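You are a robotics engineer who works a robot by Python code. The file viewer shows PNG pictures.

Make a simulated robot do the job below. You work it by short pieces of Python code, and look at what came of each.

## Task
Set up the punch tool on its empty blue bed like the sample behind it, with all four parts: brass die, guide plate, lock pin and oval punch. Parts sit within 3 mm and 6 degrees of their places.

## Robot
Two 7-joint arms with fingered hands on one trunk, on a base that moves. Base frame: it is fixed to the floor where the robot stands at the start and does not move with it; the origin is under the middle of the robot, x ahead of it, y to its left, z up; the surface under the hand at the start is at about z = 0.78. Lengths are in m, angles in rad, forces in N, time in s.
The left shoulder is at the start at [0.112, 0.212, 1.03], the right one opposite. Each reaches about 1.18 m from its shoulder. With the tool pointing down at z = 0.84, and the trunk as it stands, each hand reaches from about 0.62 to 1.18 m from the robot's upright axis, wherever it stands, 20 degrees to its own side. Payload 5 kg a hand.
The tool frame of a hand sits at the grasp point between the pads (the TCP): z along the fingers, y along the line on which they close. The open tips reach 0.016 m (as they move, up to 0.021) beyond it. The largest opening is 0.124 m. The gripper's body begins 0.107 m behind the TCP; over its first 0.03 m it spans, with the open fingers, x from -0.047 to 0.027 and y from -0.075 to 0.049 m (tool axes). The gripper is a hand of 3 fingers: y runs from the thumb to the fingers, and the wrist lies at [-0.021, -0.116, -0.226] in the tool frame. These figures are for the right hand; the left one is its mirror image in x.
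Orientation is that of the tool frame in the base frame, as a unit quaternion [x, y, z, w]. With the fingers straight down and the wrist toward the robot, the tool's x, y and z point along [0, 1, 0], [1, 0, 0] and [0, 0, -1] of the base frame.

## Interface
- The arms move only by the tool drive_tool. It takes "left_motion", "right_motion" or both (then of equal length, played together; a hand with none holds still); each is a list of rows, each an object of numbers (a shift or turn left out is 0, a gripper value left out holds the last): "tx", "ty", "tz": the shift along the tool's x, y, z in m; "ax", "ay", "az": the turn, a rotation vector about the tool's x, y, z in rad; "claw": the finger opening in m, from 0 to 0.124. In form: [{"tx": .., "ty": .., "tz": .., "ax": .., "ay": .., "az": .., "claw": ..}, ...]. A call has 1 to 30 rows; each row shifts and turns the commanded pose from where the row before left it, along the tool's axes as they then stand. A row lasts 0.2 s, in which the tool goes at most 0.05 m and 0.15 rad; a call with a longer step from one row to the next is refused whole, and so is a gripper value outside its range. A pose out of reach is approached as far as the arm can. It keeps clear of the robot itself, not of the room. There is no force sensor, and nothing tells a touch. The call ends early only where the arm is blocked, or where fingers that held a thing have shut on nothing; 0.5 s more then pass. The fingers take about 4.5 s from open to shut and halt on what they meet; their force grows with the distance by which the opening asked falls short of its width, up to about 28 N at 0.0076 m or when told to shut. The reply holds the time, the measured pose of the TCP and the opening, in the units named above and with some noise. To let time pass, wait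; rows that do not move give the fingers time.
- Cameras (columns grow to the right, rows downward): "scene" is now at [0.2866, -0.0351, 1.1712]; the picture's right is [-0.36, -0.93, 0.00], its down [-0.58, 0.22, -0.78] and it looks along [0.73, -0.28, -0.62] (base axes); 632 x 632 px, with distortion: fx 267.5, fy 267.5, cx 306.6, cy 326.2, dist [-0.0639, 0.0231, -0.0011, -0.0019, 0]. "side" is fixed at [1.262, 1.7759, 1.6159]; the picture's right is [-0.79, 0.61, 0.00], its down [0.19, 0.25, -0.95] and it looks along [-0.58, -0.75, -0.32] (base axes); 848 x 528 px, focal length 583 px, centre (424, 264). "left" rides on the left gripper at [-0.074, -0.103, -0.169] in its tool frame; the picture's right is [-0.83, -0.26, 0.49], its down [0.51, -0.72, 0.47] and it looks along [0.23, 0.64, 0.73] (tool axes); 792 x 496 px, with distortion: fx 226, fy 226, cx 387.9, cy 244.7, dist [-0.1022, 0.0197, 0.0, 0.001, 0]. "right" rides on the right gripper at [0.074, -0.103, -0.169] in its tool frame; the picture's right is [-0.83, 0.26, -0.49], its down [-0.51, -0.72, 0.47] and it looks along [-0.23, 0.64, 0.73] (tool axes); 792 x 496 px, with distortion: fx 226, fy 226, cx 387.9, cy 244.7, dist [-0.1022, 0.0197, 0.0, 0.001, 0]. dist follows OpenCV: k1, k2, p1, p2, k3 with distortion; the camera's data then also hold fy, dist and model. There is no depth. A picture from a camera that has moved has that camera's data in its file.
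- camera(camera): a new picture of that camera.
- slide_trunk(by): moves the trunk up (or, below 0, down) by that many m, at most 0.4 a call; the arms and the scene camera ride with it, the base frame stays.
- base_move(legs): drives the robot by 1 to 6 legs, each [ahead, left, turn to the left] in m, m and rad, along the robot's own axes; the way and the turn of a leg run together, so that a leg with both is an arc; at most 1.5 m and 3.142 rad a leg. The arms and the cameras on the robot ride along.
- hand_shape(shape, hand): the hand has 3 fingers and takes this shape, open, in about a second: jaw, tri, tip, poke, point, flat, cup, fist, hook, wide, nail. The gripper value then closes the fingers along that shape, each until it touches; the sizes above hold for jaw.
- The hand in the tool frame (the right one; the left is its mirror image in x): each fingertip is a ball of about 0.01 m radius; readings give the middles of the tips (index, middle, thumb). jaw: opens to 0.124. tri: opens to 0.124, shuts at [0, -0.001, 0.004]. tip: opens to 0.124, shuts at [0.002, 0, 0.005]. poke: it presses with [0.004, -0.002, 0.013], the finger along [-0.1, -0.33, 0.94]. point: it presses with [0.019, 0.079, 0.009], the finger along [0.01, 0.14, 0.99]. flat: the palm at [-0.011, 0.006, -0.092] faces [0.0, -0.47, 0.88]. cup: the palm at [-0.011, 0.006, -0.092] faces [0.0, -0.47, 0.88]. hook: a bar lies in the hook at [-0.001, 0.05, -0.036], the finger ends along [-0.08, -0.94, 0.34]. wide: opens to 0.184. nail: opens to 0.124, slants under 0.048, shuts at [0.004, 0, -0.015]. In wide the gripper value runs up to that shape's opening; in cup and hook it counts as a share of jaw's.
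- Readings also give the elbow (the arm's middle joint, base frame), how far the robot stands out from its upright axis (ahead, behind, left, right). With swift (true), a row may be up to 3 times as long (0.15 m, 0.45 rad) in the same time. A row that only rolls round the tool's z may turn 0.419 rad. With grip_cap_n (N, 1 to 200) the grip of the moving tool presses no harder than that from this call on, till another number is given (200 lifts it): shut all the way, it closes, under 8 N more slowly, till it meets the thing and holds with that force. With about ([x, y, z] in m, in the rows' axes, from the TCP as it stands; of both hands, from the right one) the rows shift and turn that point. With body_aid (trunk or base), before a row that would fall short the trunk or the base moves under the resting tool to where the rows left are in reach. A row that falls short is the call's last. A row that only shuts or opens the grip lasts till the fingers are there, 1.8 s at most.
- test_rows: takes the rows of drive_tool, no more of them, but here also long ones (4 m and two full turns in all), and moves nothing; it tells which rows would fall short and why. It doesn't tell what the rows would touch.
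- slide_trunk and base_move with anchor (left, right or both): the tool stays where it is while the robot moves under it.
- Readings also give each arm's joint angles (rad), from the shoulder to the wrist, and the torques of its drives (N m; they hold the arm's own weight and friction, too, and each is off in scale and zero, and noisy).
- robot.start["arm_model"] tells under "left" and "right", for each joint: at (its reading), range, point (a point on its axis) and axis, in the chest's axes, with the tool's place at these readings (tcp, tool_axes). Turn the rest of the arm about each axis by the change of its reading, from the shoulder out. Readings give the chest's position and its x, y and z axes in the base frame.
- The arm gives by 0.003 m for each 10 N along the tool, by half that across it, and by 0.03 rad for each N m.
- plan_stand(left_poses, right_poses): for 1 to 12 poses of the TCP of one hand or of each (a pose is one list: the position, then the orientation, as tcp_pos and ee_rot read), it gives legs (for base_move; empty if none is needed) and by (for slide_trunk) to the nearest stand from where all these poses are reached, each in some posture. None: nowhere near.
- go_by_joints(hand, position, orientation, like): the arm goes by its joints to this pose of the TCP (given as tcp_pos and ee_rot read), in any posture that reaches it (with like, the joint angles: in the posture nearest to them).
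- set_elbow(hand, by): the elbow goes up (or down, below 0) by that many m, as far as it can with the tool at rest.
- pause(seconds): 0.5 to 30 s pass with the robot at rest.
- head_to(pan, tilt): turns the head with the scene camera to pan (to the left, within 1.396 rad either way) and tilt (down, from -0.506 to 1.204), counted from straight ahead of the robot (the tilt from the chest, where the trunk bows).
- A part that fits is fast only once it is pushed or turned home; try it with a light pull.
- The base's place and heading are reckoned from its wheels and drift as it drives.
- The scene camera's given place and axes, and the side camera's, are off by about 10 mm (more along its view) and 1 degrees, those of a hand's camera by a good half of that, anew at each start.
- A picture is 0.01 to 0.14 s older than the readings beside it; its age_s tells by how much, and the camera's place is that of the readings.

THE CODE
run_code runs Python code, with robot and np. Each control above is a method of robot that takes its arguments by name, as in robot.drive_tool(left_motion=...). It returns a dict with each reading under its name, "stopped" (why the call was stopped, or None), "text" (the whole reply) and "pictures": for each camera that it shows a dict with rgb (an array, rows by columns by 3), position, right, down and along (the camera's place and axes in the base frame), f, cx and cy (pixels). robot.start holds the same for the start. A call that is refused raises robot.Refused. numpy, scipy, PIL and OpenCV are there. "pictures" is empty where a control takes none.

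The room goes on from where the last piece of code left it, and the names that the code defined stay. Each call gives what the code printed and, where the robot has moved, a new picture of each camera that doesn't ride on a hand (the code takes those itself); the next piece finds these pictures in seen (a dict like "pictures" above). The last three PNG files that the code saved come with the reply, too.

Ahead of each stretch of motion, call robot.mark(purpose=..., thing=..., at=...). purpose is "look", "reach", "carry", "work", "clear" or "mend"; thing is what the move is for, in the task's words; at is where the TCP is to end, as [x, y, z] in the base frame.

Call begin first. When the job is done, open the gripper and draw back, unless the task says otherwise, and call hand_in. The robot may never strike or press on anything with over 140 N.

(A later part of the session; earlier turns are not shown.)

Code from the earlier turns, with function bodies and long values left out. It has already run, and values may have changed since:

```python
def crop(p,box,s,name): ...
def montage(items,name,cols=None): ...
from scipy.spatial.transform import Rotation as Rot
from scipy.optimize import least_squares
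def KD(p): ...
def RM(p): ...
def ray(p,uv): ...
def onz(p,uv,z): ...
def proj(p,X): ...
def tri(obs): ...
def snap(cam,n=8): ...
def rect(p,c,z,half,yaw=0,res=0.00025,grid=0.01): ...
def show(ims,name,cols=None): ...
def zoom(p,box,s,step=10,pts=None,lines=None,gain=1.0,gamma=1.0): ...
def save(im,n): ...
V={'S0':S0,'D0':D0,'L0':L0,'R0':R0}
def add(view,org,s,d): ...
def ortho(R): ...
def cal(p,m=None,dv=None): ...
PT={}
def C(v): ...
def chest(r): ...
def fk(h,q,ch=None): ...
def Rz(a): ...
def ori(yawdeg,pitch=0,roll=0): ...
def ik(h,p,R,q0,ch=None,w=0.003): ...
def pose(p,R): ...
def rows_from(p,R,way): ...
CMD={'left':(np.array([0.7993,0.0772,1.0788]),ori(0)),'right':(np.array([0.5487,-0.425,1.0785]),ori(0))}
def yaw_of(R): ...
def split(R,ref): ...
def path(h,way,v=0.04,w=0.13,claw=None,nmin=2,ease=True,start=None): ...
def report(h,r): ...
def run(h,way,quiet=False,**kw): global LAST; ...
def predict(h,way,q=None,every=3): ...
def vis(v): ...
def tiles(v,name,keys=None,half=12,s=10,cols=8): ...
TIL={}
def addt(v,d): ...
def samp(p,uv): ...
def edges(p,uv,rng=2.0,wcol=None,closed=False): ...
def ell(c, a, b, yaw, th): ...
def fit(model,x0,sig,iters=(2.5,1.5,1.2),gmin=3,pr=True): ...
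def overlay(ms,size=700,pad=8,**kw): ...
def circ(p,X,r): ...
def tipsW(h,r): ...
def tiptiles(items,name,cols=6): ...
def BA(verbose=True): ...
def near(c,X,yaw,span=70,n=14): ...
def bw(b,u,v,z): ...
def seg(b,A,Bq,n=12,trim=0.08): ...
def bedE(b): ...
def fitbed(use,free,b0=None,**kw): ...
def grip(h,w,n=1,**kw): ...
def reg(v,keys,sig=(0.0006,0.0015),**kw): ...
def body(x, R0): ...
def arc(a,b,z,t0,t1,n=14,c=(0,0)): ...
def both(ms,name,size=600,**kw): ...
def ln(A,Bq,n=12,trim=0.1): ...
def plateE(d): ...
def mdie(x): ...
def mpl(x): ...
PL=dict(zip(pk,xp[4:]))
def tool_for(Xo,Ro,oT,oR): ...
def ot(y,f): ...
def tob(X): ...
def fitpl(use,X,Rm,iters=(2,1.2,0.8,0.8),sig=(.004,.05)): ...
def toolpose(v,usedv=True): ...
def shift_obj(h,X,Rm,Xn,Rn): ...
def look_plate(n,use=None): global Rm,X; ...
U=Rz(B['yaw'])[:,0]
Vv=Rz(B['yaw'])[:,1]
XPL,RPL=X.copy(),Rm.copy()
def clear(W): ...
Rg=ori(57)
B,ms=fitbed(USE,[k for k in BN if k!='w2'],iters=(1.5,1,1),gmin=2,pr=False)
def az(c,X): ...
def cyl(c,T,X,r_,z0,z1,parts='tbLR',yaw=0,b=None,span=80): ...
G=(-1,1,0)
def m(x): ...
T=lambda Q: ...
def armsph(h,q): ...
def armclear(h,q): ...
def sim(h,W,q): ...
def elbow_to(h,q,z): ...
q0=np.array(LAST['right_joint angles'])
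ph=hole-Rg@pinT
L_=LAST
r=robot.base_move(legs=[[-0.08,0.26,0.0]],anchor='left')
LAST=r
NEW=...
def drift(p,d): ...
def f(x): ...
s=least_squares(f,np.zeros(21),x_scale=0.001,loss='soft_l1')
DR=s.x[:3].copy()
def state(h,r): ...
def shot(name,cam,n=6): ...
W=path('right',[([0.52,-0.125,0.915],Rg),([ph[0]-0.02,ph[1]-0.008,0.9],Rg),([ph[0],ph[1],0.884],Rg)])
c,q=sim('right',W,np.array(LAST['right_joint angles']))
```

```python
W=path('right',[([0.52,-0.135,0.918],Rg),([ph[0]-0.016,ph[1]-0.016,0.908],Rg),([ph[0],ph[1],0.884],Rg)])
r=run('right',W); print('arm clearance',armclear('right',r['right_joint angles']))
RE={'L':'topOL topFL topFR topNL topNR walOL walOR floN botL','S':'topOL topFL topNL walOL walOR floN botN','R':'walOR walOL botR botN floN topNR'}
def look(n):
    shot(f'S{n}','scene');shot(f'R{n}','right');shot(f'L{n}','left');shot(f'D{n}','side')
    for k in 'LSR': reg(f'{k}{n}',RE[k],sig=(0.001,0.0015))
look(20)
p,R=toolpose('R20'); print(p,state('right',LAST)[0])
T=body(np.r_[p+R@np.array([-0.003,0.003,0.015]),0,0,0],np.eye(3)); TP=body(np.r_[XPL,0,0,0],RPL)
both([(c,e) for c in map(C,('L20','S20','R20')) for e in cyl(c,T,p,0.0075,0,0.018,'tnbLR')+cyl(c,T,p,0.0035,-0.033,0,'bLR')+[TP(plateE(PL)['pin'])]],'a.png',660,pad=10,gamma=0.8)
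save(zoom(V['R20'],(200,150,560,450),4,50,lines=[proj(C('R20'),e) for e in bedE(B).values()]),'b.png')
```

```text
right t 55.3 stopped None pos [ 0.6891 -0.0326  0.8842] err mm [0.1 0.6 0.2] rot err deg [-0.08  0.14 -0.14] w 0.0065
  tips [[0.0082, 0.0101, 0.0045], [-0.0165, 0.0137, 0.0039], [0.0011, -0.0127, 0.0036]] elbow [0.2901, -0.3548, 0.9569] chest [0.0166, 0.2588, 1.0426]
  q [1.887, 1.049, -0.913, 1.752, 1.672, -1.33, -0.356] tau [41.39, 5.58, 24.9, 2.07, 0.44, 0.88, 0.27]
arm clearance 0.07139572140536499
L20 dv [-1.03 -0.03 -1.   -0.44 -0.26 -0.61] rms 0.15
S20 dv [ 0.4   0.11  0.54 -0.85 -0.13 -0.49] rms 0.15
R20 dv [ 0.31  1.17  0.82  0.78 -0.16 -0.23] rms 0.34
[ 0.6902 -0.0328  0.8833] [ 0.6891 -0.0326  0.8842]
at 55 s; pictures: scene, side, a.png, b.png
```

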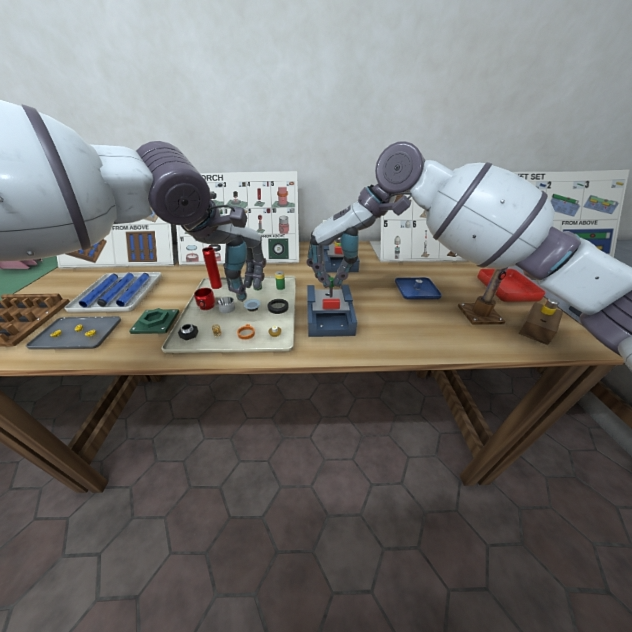

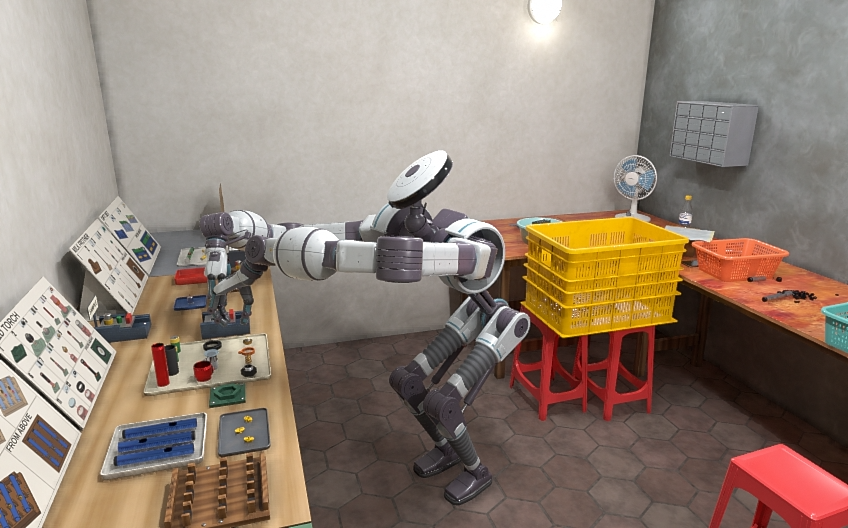

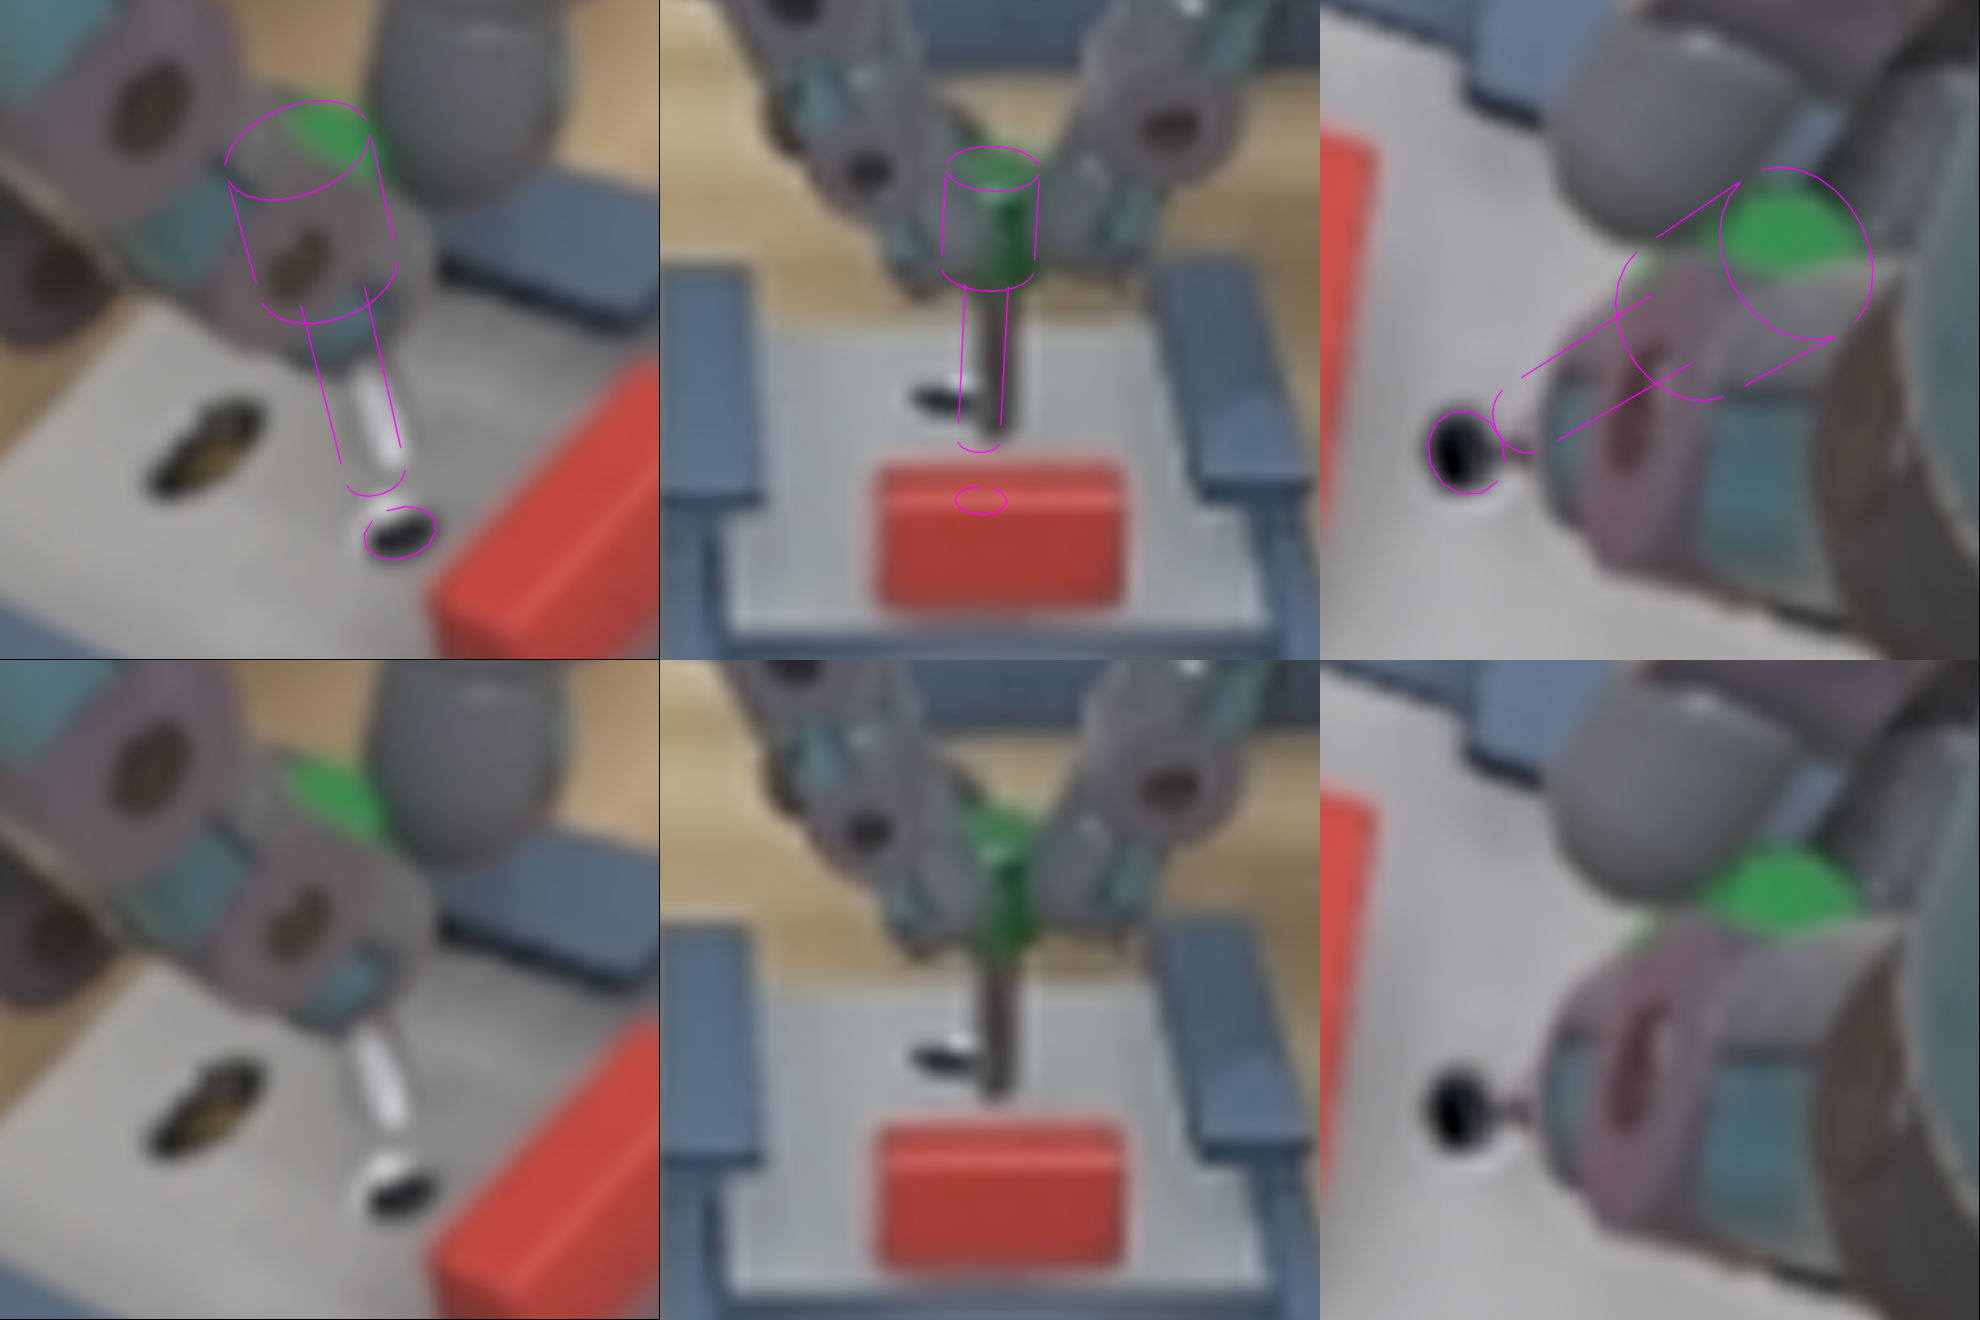

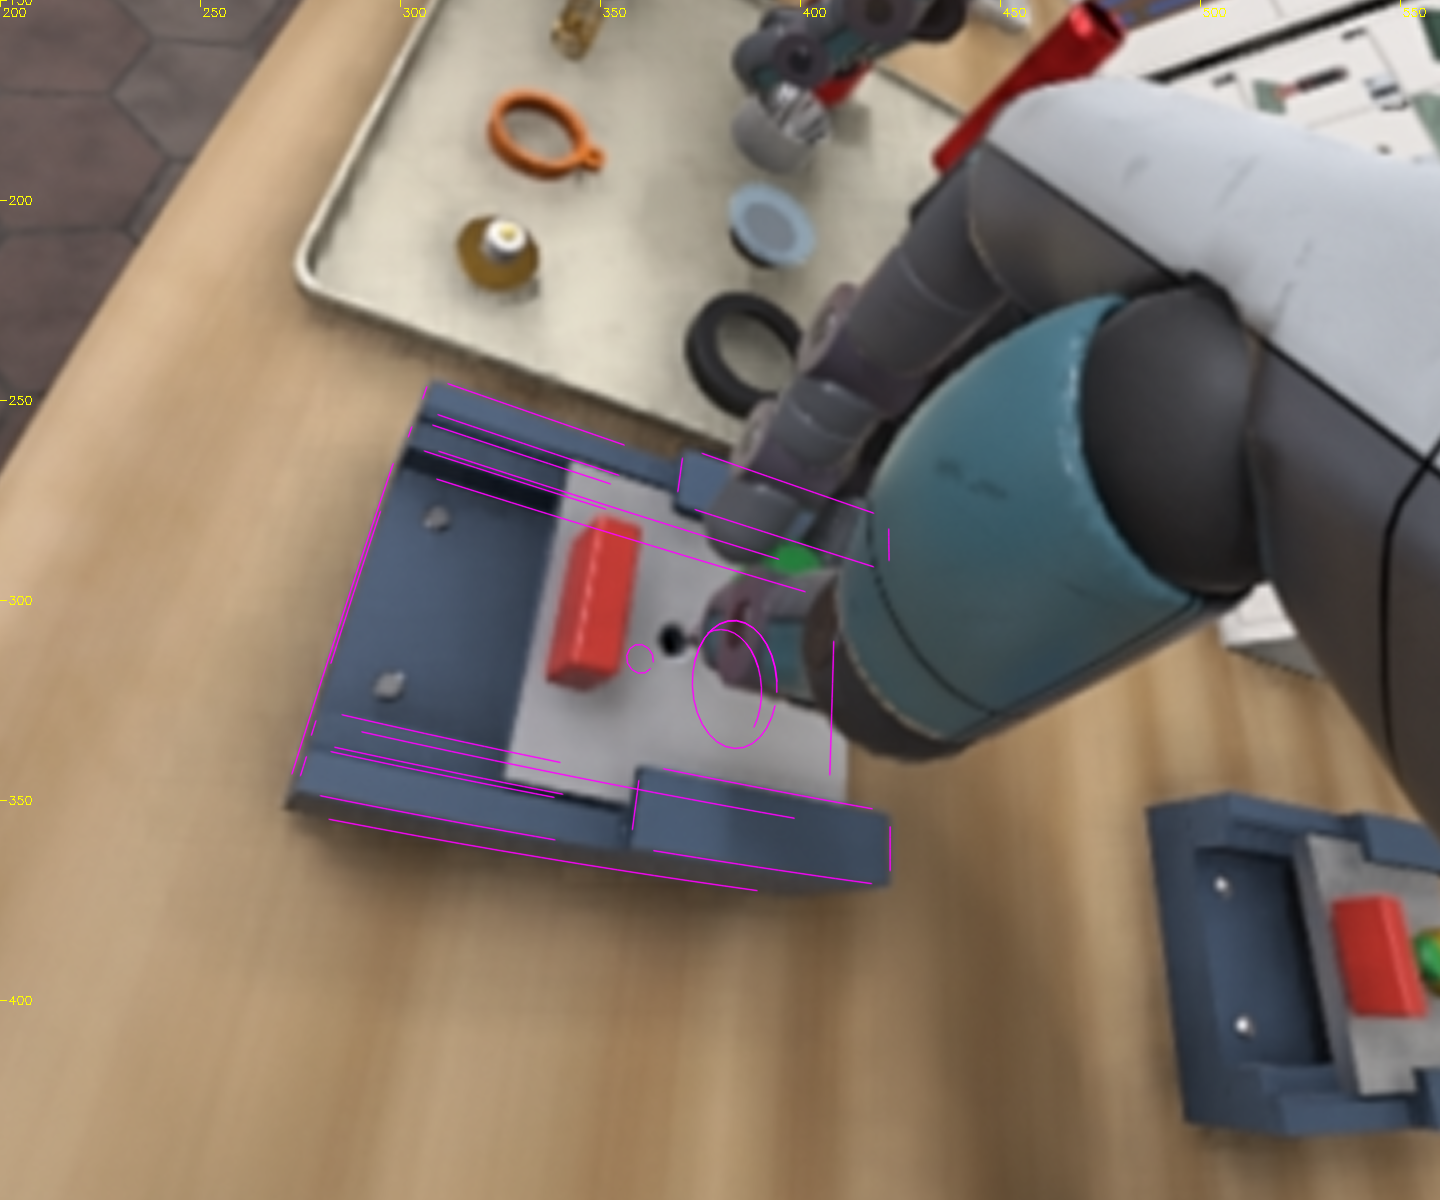

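```python
RE['R']='walOL topOR topIR topFR walNL walNR botR ledNL ledNR'
reg('R20',RE['R'],sig=(0.001,0.0015)); p,R=toolpose('R20'); print(p)
XPL,RPL,ms=fitpl({'L15':'tN tF oval pin','S15':'tN tF','R20':'tN pin','L20':'tN'},XPL,RPL,iters=(1,0.8),sig=(.002,.005))
def moved(v,vtool,pref,Rref):
    # camera of view v re-expressed as if the tool stood at (pref,Rref)
    p1,R1=toolpose(vtool); c=C(v); dR=Rref@R1.T; q=dict(c); q['position']=pref+dR@(c['position']-p1)
    for k in ('right','down','along'): q[k]=dR@c[k]
    return q
c19=moved('S19','R19',p,R); c18=moved('S18','R18',p,R); d19=moved('D19','R19',p,R); r19=moved('R19','R19',p,R)
T=body(np.r_[p+R@np.array([-0.003,0.0015,0.015]),0,0,0],np.eye(3))
both([(c,e) for c in (c19,d19,C('D20'),r19) for e in cyl(c,T,p,0.0075,0,0.018,'tnbLR')+cyl(c,T,p,0.0035,-0.031,0,'bLR')],'a.png',500,pad=6,gamma=0.8)
q=proj(C('L20'),T([0,0,-0.025]))[0]; q2=proj(C('R20'),T([0,0,-0.03]))[0]
def enh(im):
    im=im.astype(float); lo,hi=np.percentile(im,[10,99.5]); return np.clip((im-lo)/(hi-lo)*255,0,255).astype(np.uint8)
show([enh(zoom(V['L20'],(q[0]-14,q[1]-14,q[0]+14.001,q[1]+14.001),30,5)),enh(zoom(V['R20'],(q2[0]-14,q2[1]-14,q2[0]+14.001,q2[1]+14.001),30,5))],'b.png'); print(q,q2)
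```

```text
R20 dv [ 0.29  0.93  1.15  0.22 -0.17 -1.22] rms 0.26
[ 0.6904 -0.0326  0.8831]
fit [ 0.6936 -0.0326  0.8242  0.0017  0.0008 -0.0036] 
 sd [0.0001 0.0002 0.0002 0.0044 0.0028 0.0033] rms px 0.25
plate in bed frame [ 0.0011 -0.0005  0.8242] yaw,pitch(+ = far end down),roll [-0.4189  0.2094 -0.1242]
[490.4405 173.7384] [374.7887 307.3418]
at 55 s; pictures: a.png, b.png
```

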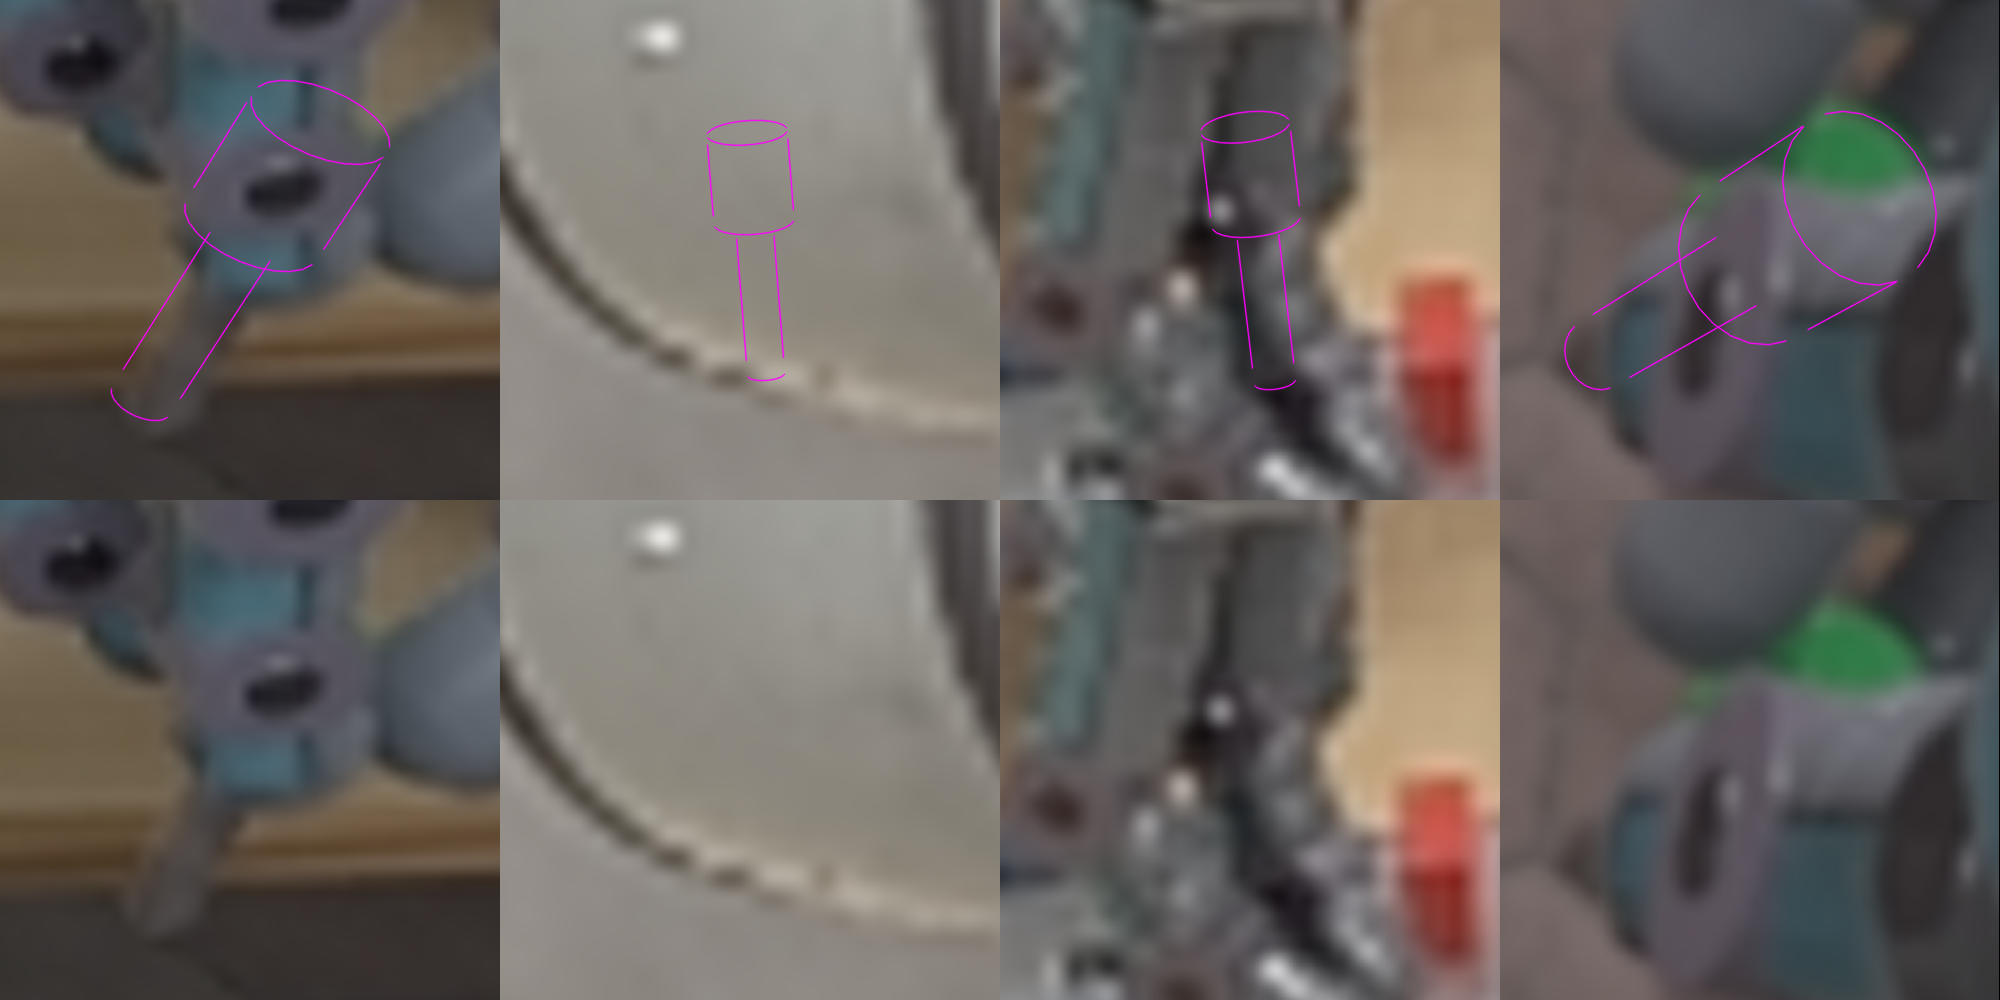

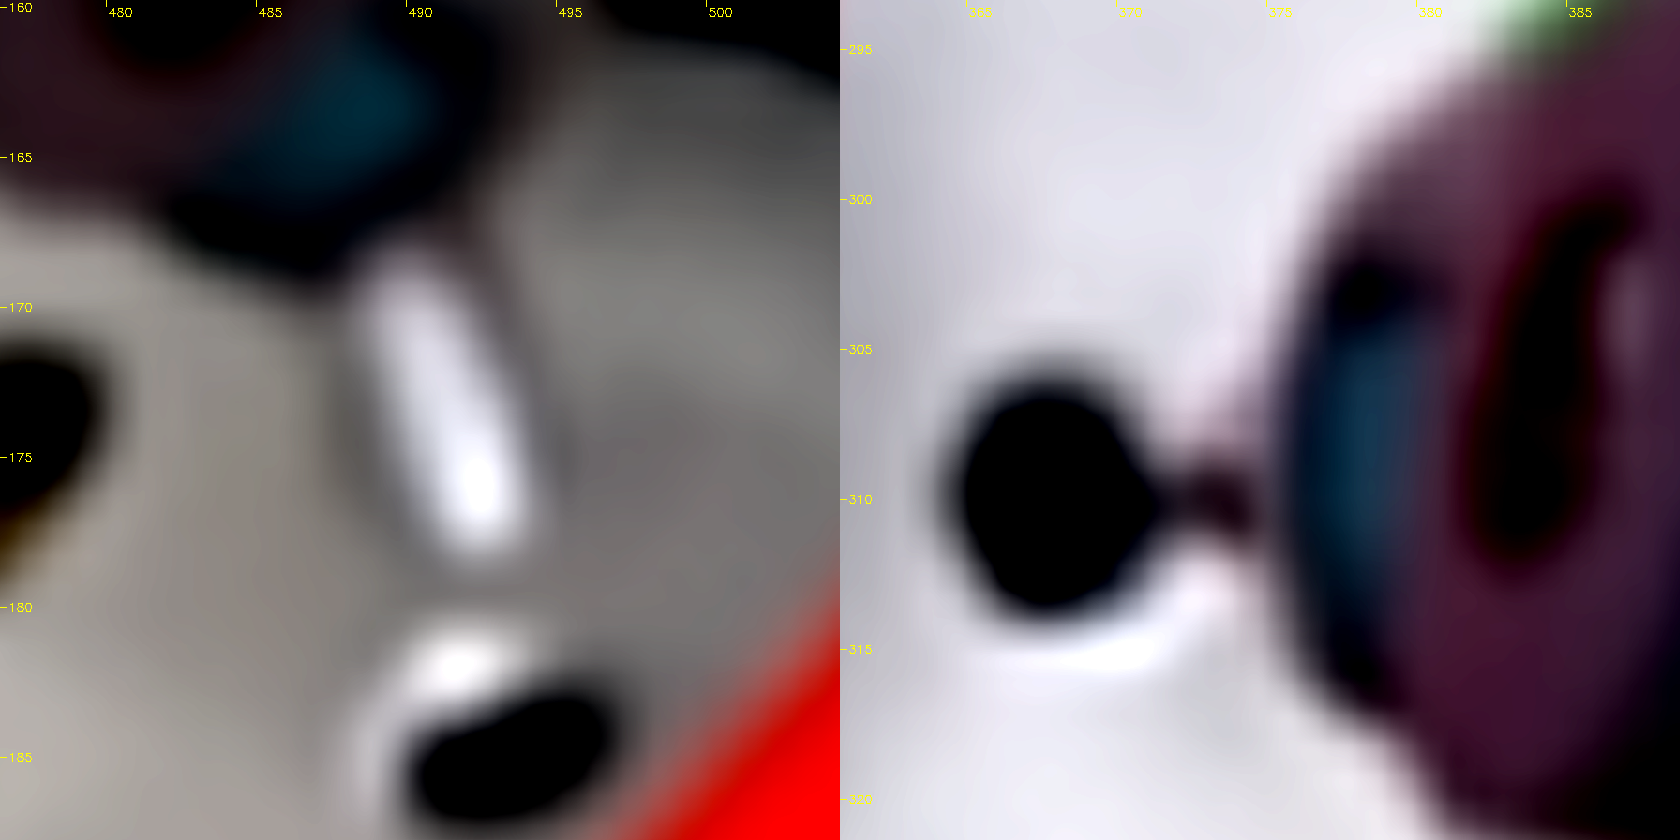

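```python
cL,cS,cR=map(C,('L20','S20','R20')); X0=p+R@np.array([-0.003,0.001,0.015])
def mpin(x):
    T=body(np.r_[x[:5],0],np.eye(3)); rs,Ln=x[5],x[6]
    return [(cS,e) for e in cyl(cS,T,p,rs,-0.027,-0.005,'LR')]+[(cS,e) for e in cyl(cS,T,p,rs-.001,-Ln,0,'b',span=50)]+[(cS,e,G) for e in cyl(cS,T,p,0.0075,0,0.018,'t',span=30)]\
      +[(c19,e,(1,0,-1)) for e in cyl(c19,T,p,rs,-0.025,-0.012,'LR')]+[(c19,e) for e in cyl(c19,T,p,rs-.001,-Ln,0,'b',span=50)]\
      +[(cR,T(arc(.0075,.0075,.018,40,110,10)),G),(cL,T(arc(.0075,.0075,.018,-120,-60,8)),G)]+[(r19,e) for e in cyl(r19,T,p,rs-.001,-Ln,0,'b',span=70)]
x=fit(mpin,np.r_[X0,0,0,0.0033,0.032],[.002]*3+[.04,.04,.0005,.002],iters=(1.2,1,0.8),gmin=2)
T=body(np.r_[x[:5],0],np.eye(3)); print('head',tob(x[:3]),'tip',tob(T([0,0,-x[6]])),'hole',tob(XPL),np.degrees(x[3:5]))
print(proj(cL,T([[0,0,-0.015],[0,0,-0.018],[0,0,-0.028],[0,0,-0.03]])))
both(mpin(x)+[(cL,e) for e in cyl(cL,T,p,x[5],-x[6],0,'bLR')],'a.png',400,pad=5,gamma=0.8)
```

```text
fit [ 0.6931 -0.0338  0.8682  0.0041  0.0356  0.0032  0.0323] 
 sd [0.0002 0.0001 0.0003 0.005  0.0121 0.0001 0.0005] rms px 0.36
head [ 0.001  -0.0018  0.8682] tip [-0.0001 -0.0021  0.8359] hole [ 0.0011 -0.0005  0.8242] [0.2343 2.0421]
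[[490.2153 167.3292]
 [490.7173 169.1515]
 [492.3259 175.0313]
 [492.6361 176.1725]]
at 55 s; pictures: a.png
```

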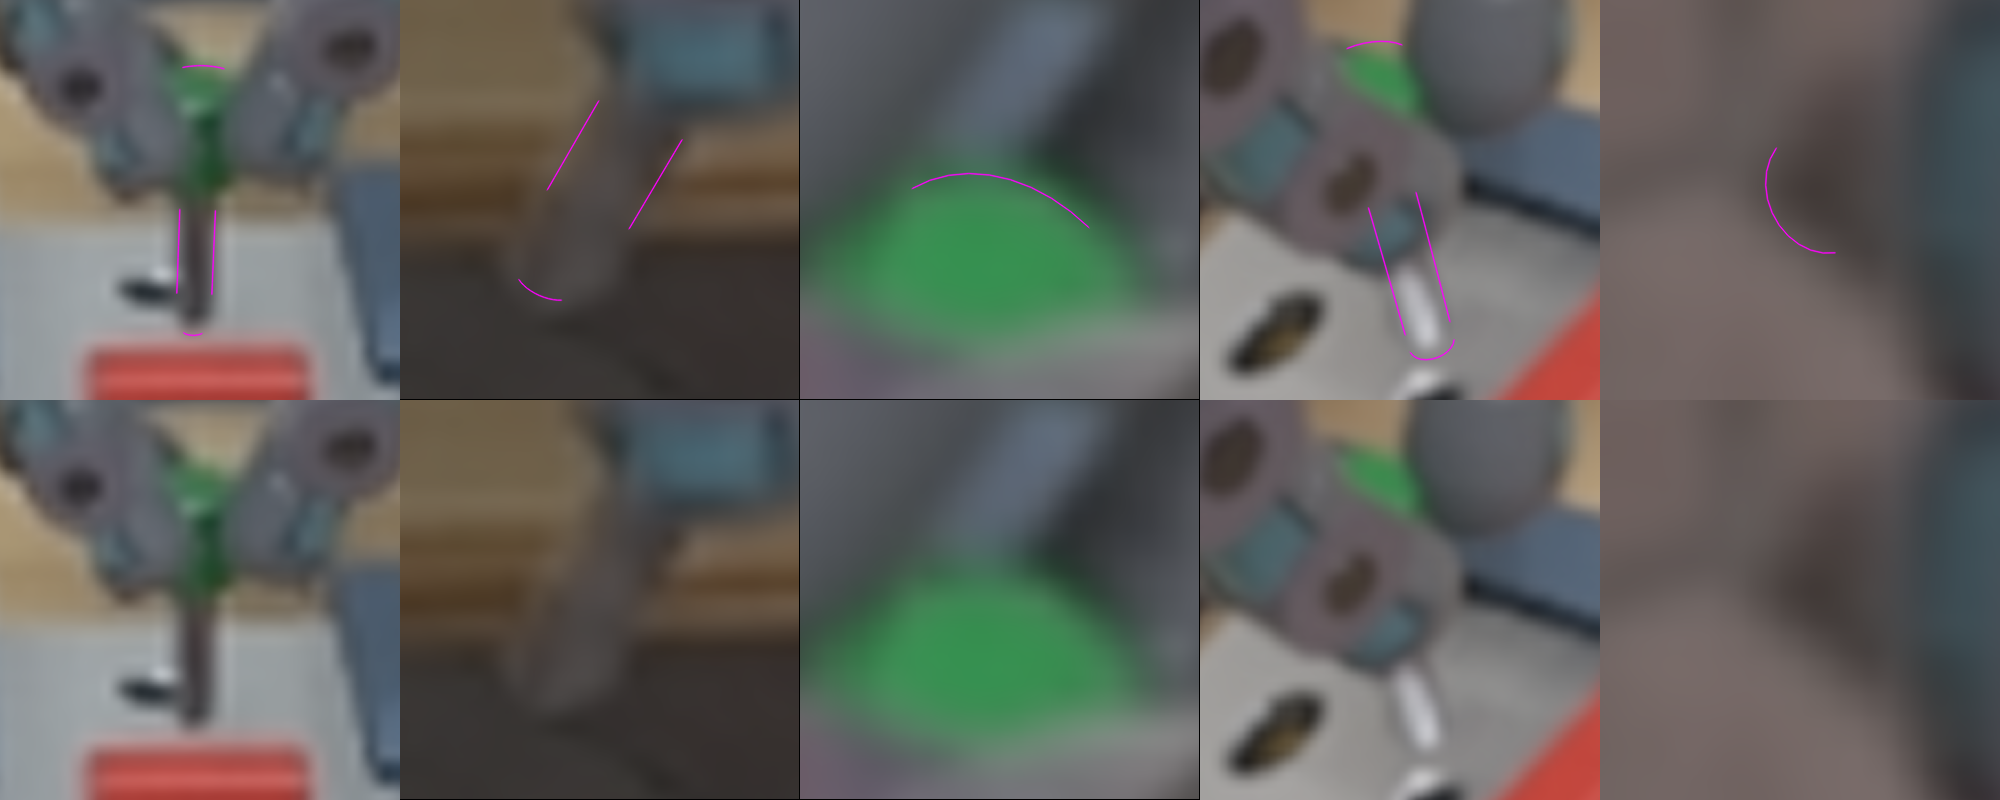

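```python
tip=bw(B,0.0004,-0.002,0.836); Rpin=Rot.from_rotvec(np.r_[x[3:5]*0.7,0]).as_matrix()
pinT=R.T@(tip-p); pinR=R.T@Rpin
a=shift_obj('right',tip,Rpin,bw(B,0.0007,-0.0004,0.829),np.eye(3)); b=shift_obj('right',tip,Rpin,bw(B,0.0007,-0.0004,0.817),np.eye(3))
r=run('right',path('right',[a,b],v=0.007))
def showpin(n):
    look(n); p,R=toolpose(f'R{n}'); T=body(np.r_[p+R@pinT,0,0,0],R@pinR); TP=body(np.r_[XPL,0,0,0],RPL); print('tip',tob(T([0,0,0])))
    both([(c,e) for c in map(C,(f'L{n}',f'S{n}',f'R{n}')) for e in cyl(c,T,p,0.0075,0.0323,0.0503,'tnbLR')+cyl(c,T,p,0.0033,0,0.0323,'bLR')+[TP(plateE(PL)['pin'])]],'a.png',660,pad=10,gamma=0.8)
showpin(21)
```

```text
right t 56.6 stopped None pos [ 0.6874 -0.0314  0.8648] err mm [-1.3  0.3 -0.1] rot err deg [-0.04 -0.06 -0.25] w 0.0053
  tips [[0.0082, 0.0101, 0.0045], [-0.0152, 0.0141, 0.0048], [0.0004, -0.0131, 0.0043]] elbow [0.279, -0.358, 0.949] chest [0.0165, 0.2587, 1.0426]
  q [1.848, 1.065, -0.911, 1.782, 1.646, -1.278, -0.365] tau [40.72, 6.27, 25.21, 1.97, 0.39, 0.99, 0.27]
L21 dv [-1.06  0.05 -1.15 -0.09 -0.34 -0.58] rms 0.19
S21 dv [ 0.36  0.13  0.41 -0.89 -0.1  -0.52] rms 0.15
R21 dv [-0.78  0.32  0.48  0.23 -0.55 -2.6 ] rms 0.25
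tip [-0.0001 -0.0006  0.8172]
at 57 s; pictures: scene, side, a.png
```

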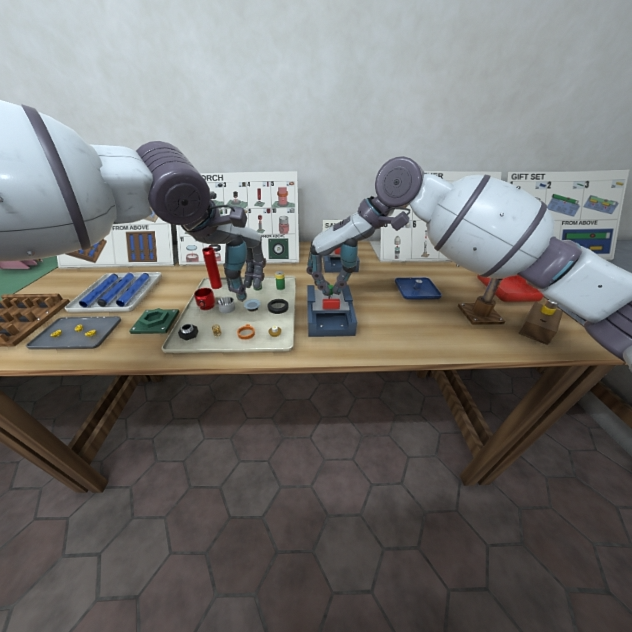

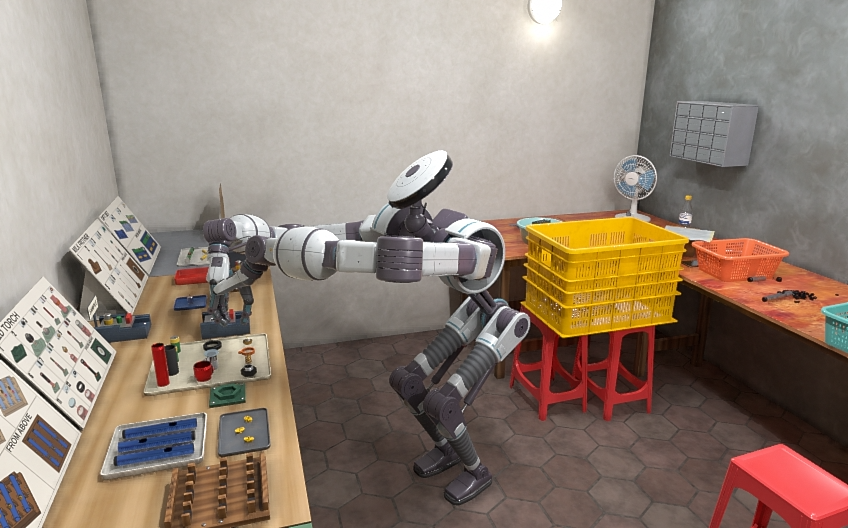

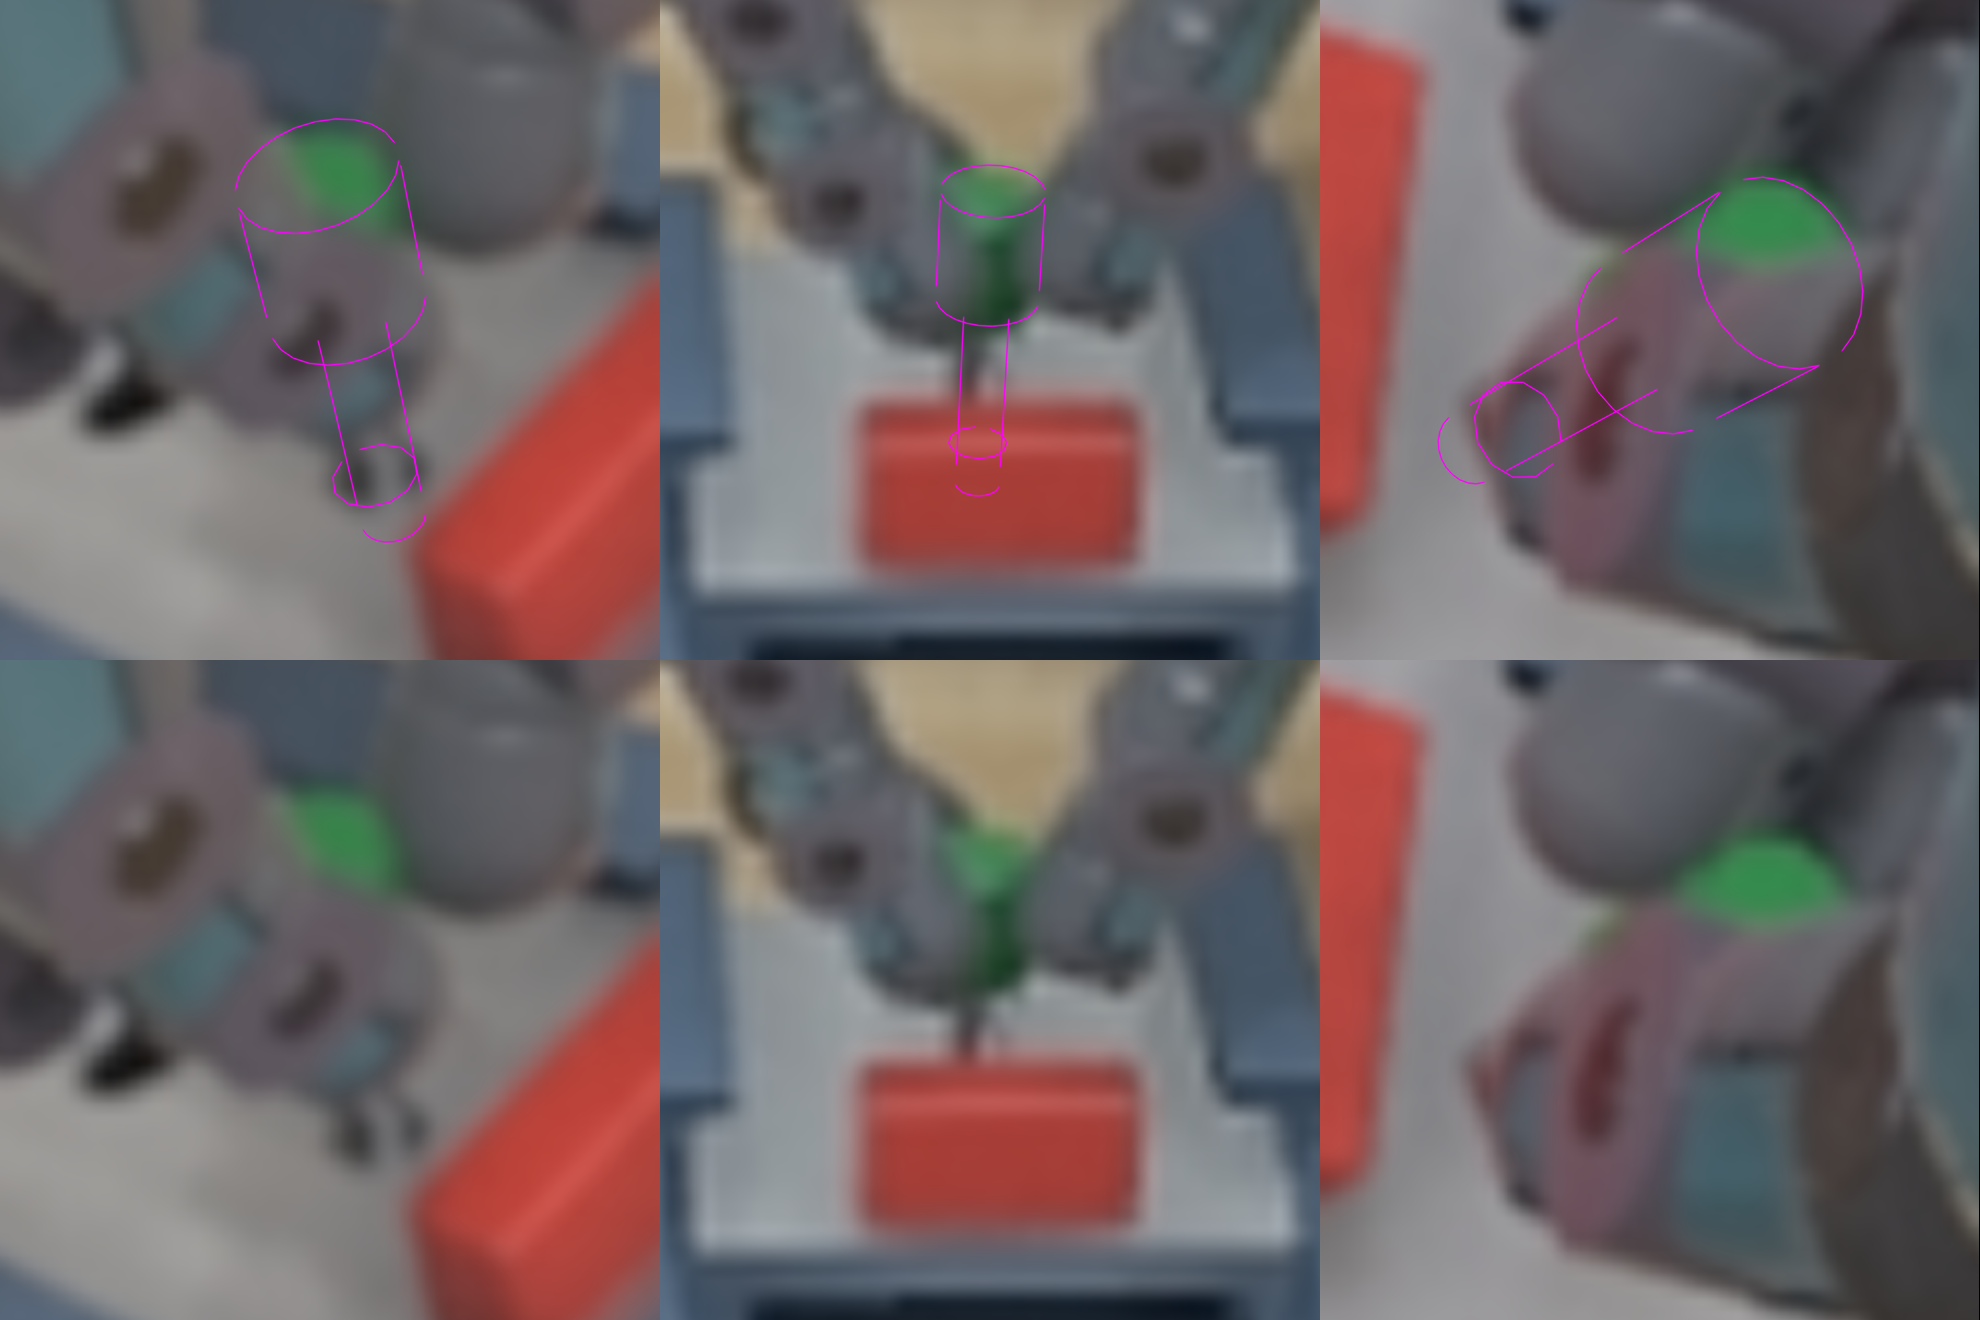

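```python
p0,R0c=CMD['right']; tg=p0+U*0.0005+Vv*0.0003+[0,0,-0.0255]
robot.mark(purpose='work',thing='lock pin',at=list(map(float,tg)))
r=run('right',path('right',[(tg+[0,0,0.015],R0c),(tg,R0c)],v=0.006))
showpin(22)
```

```text
right t 58.5 stopped None pos [ 0.6893 -0.0317  0.8407] err mm [ 0.1 -0.1  1.3] rot err deg [ 0.07 -0.1  -0.25] w 0.0053
  tips [[0.0082, 0.0101, 0.0045], [-0.0152, 0.0141, 0.0048], [0.0004, -0.0131, 0.0043]] elbow [0.2694, -0.3592, 0.9432] chest [0.0162, 0.2588, 1.0427]
  q [1.81, 1.068, -0.915, 1.784, 1.63, -1.244, -0.379] tau [38.88, 6.6, 23.03, 2.09, 0.27, 0.74, 0.28]
L22 dv [-0.81 -0.09 -0.06 -0.48 -0.27 -0.56] rms 0.22
S22 dv [ 0.35  0.17  0.6  -0.78 -0.14 -0.45] rms 0.14
R22 dv [-0.87  1.2   0.73  1.06  0.18 -0.06] rms 0.32
tip [ 0.0016 -0.0001  0.7925]
at 58 s; pictures: scene, side, a.png
```

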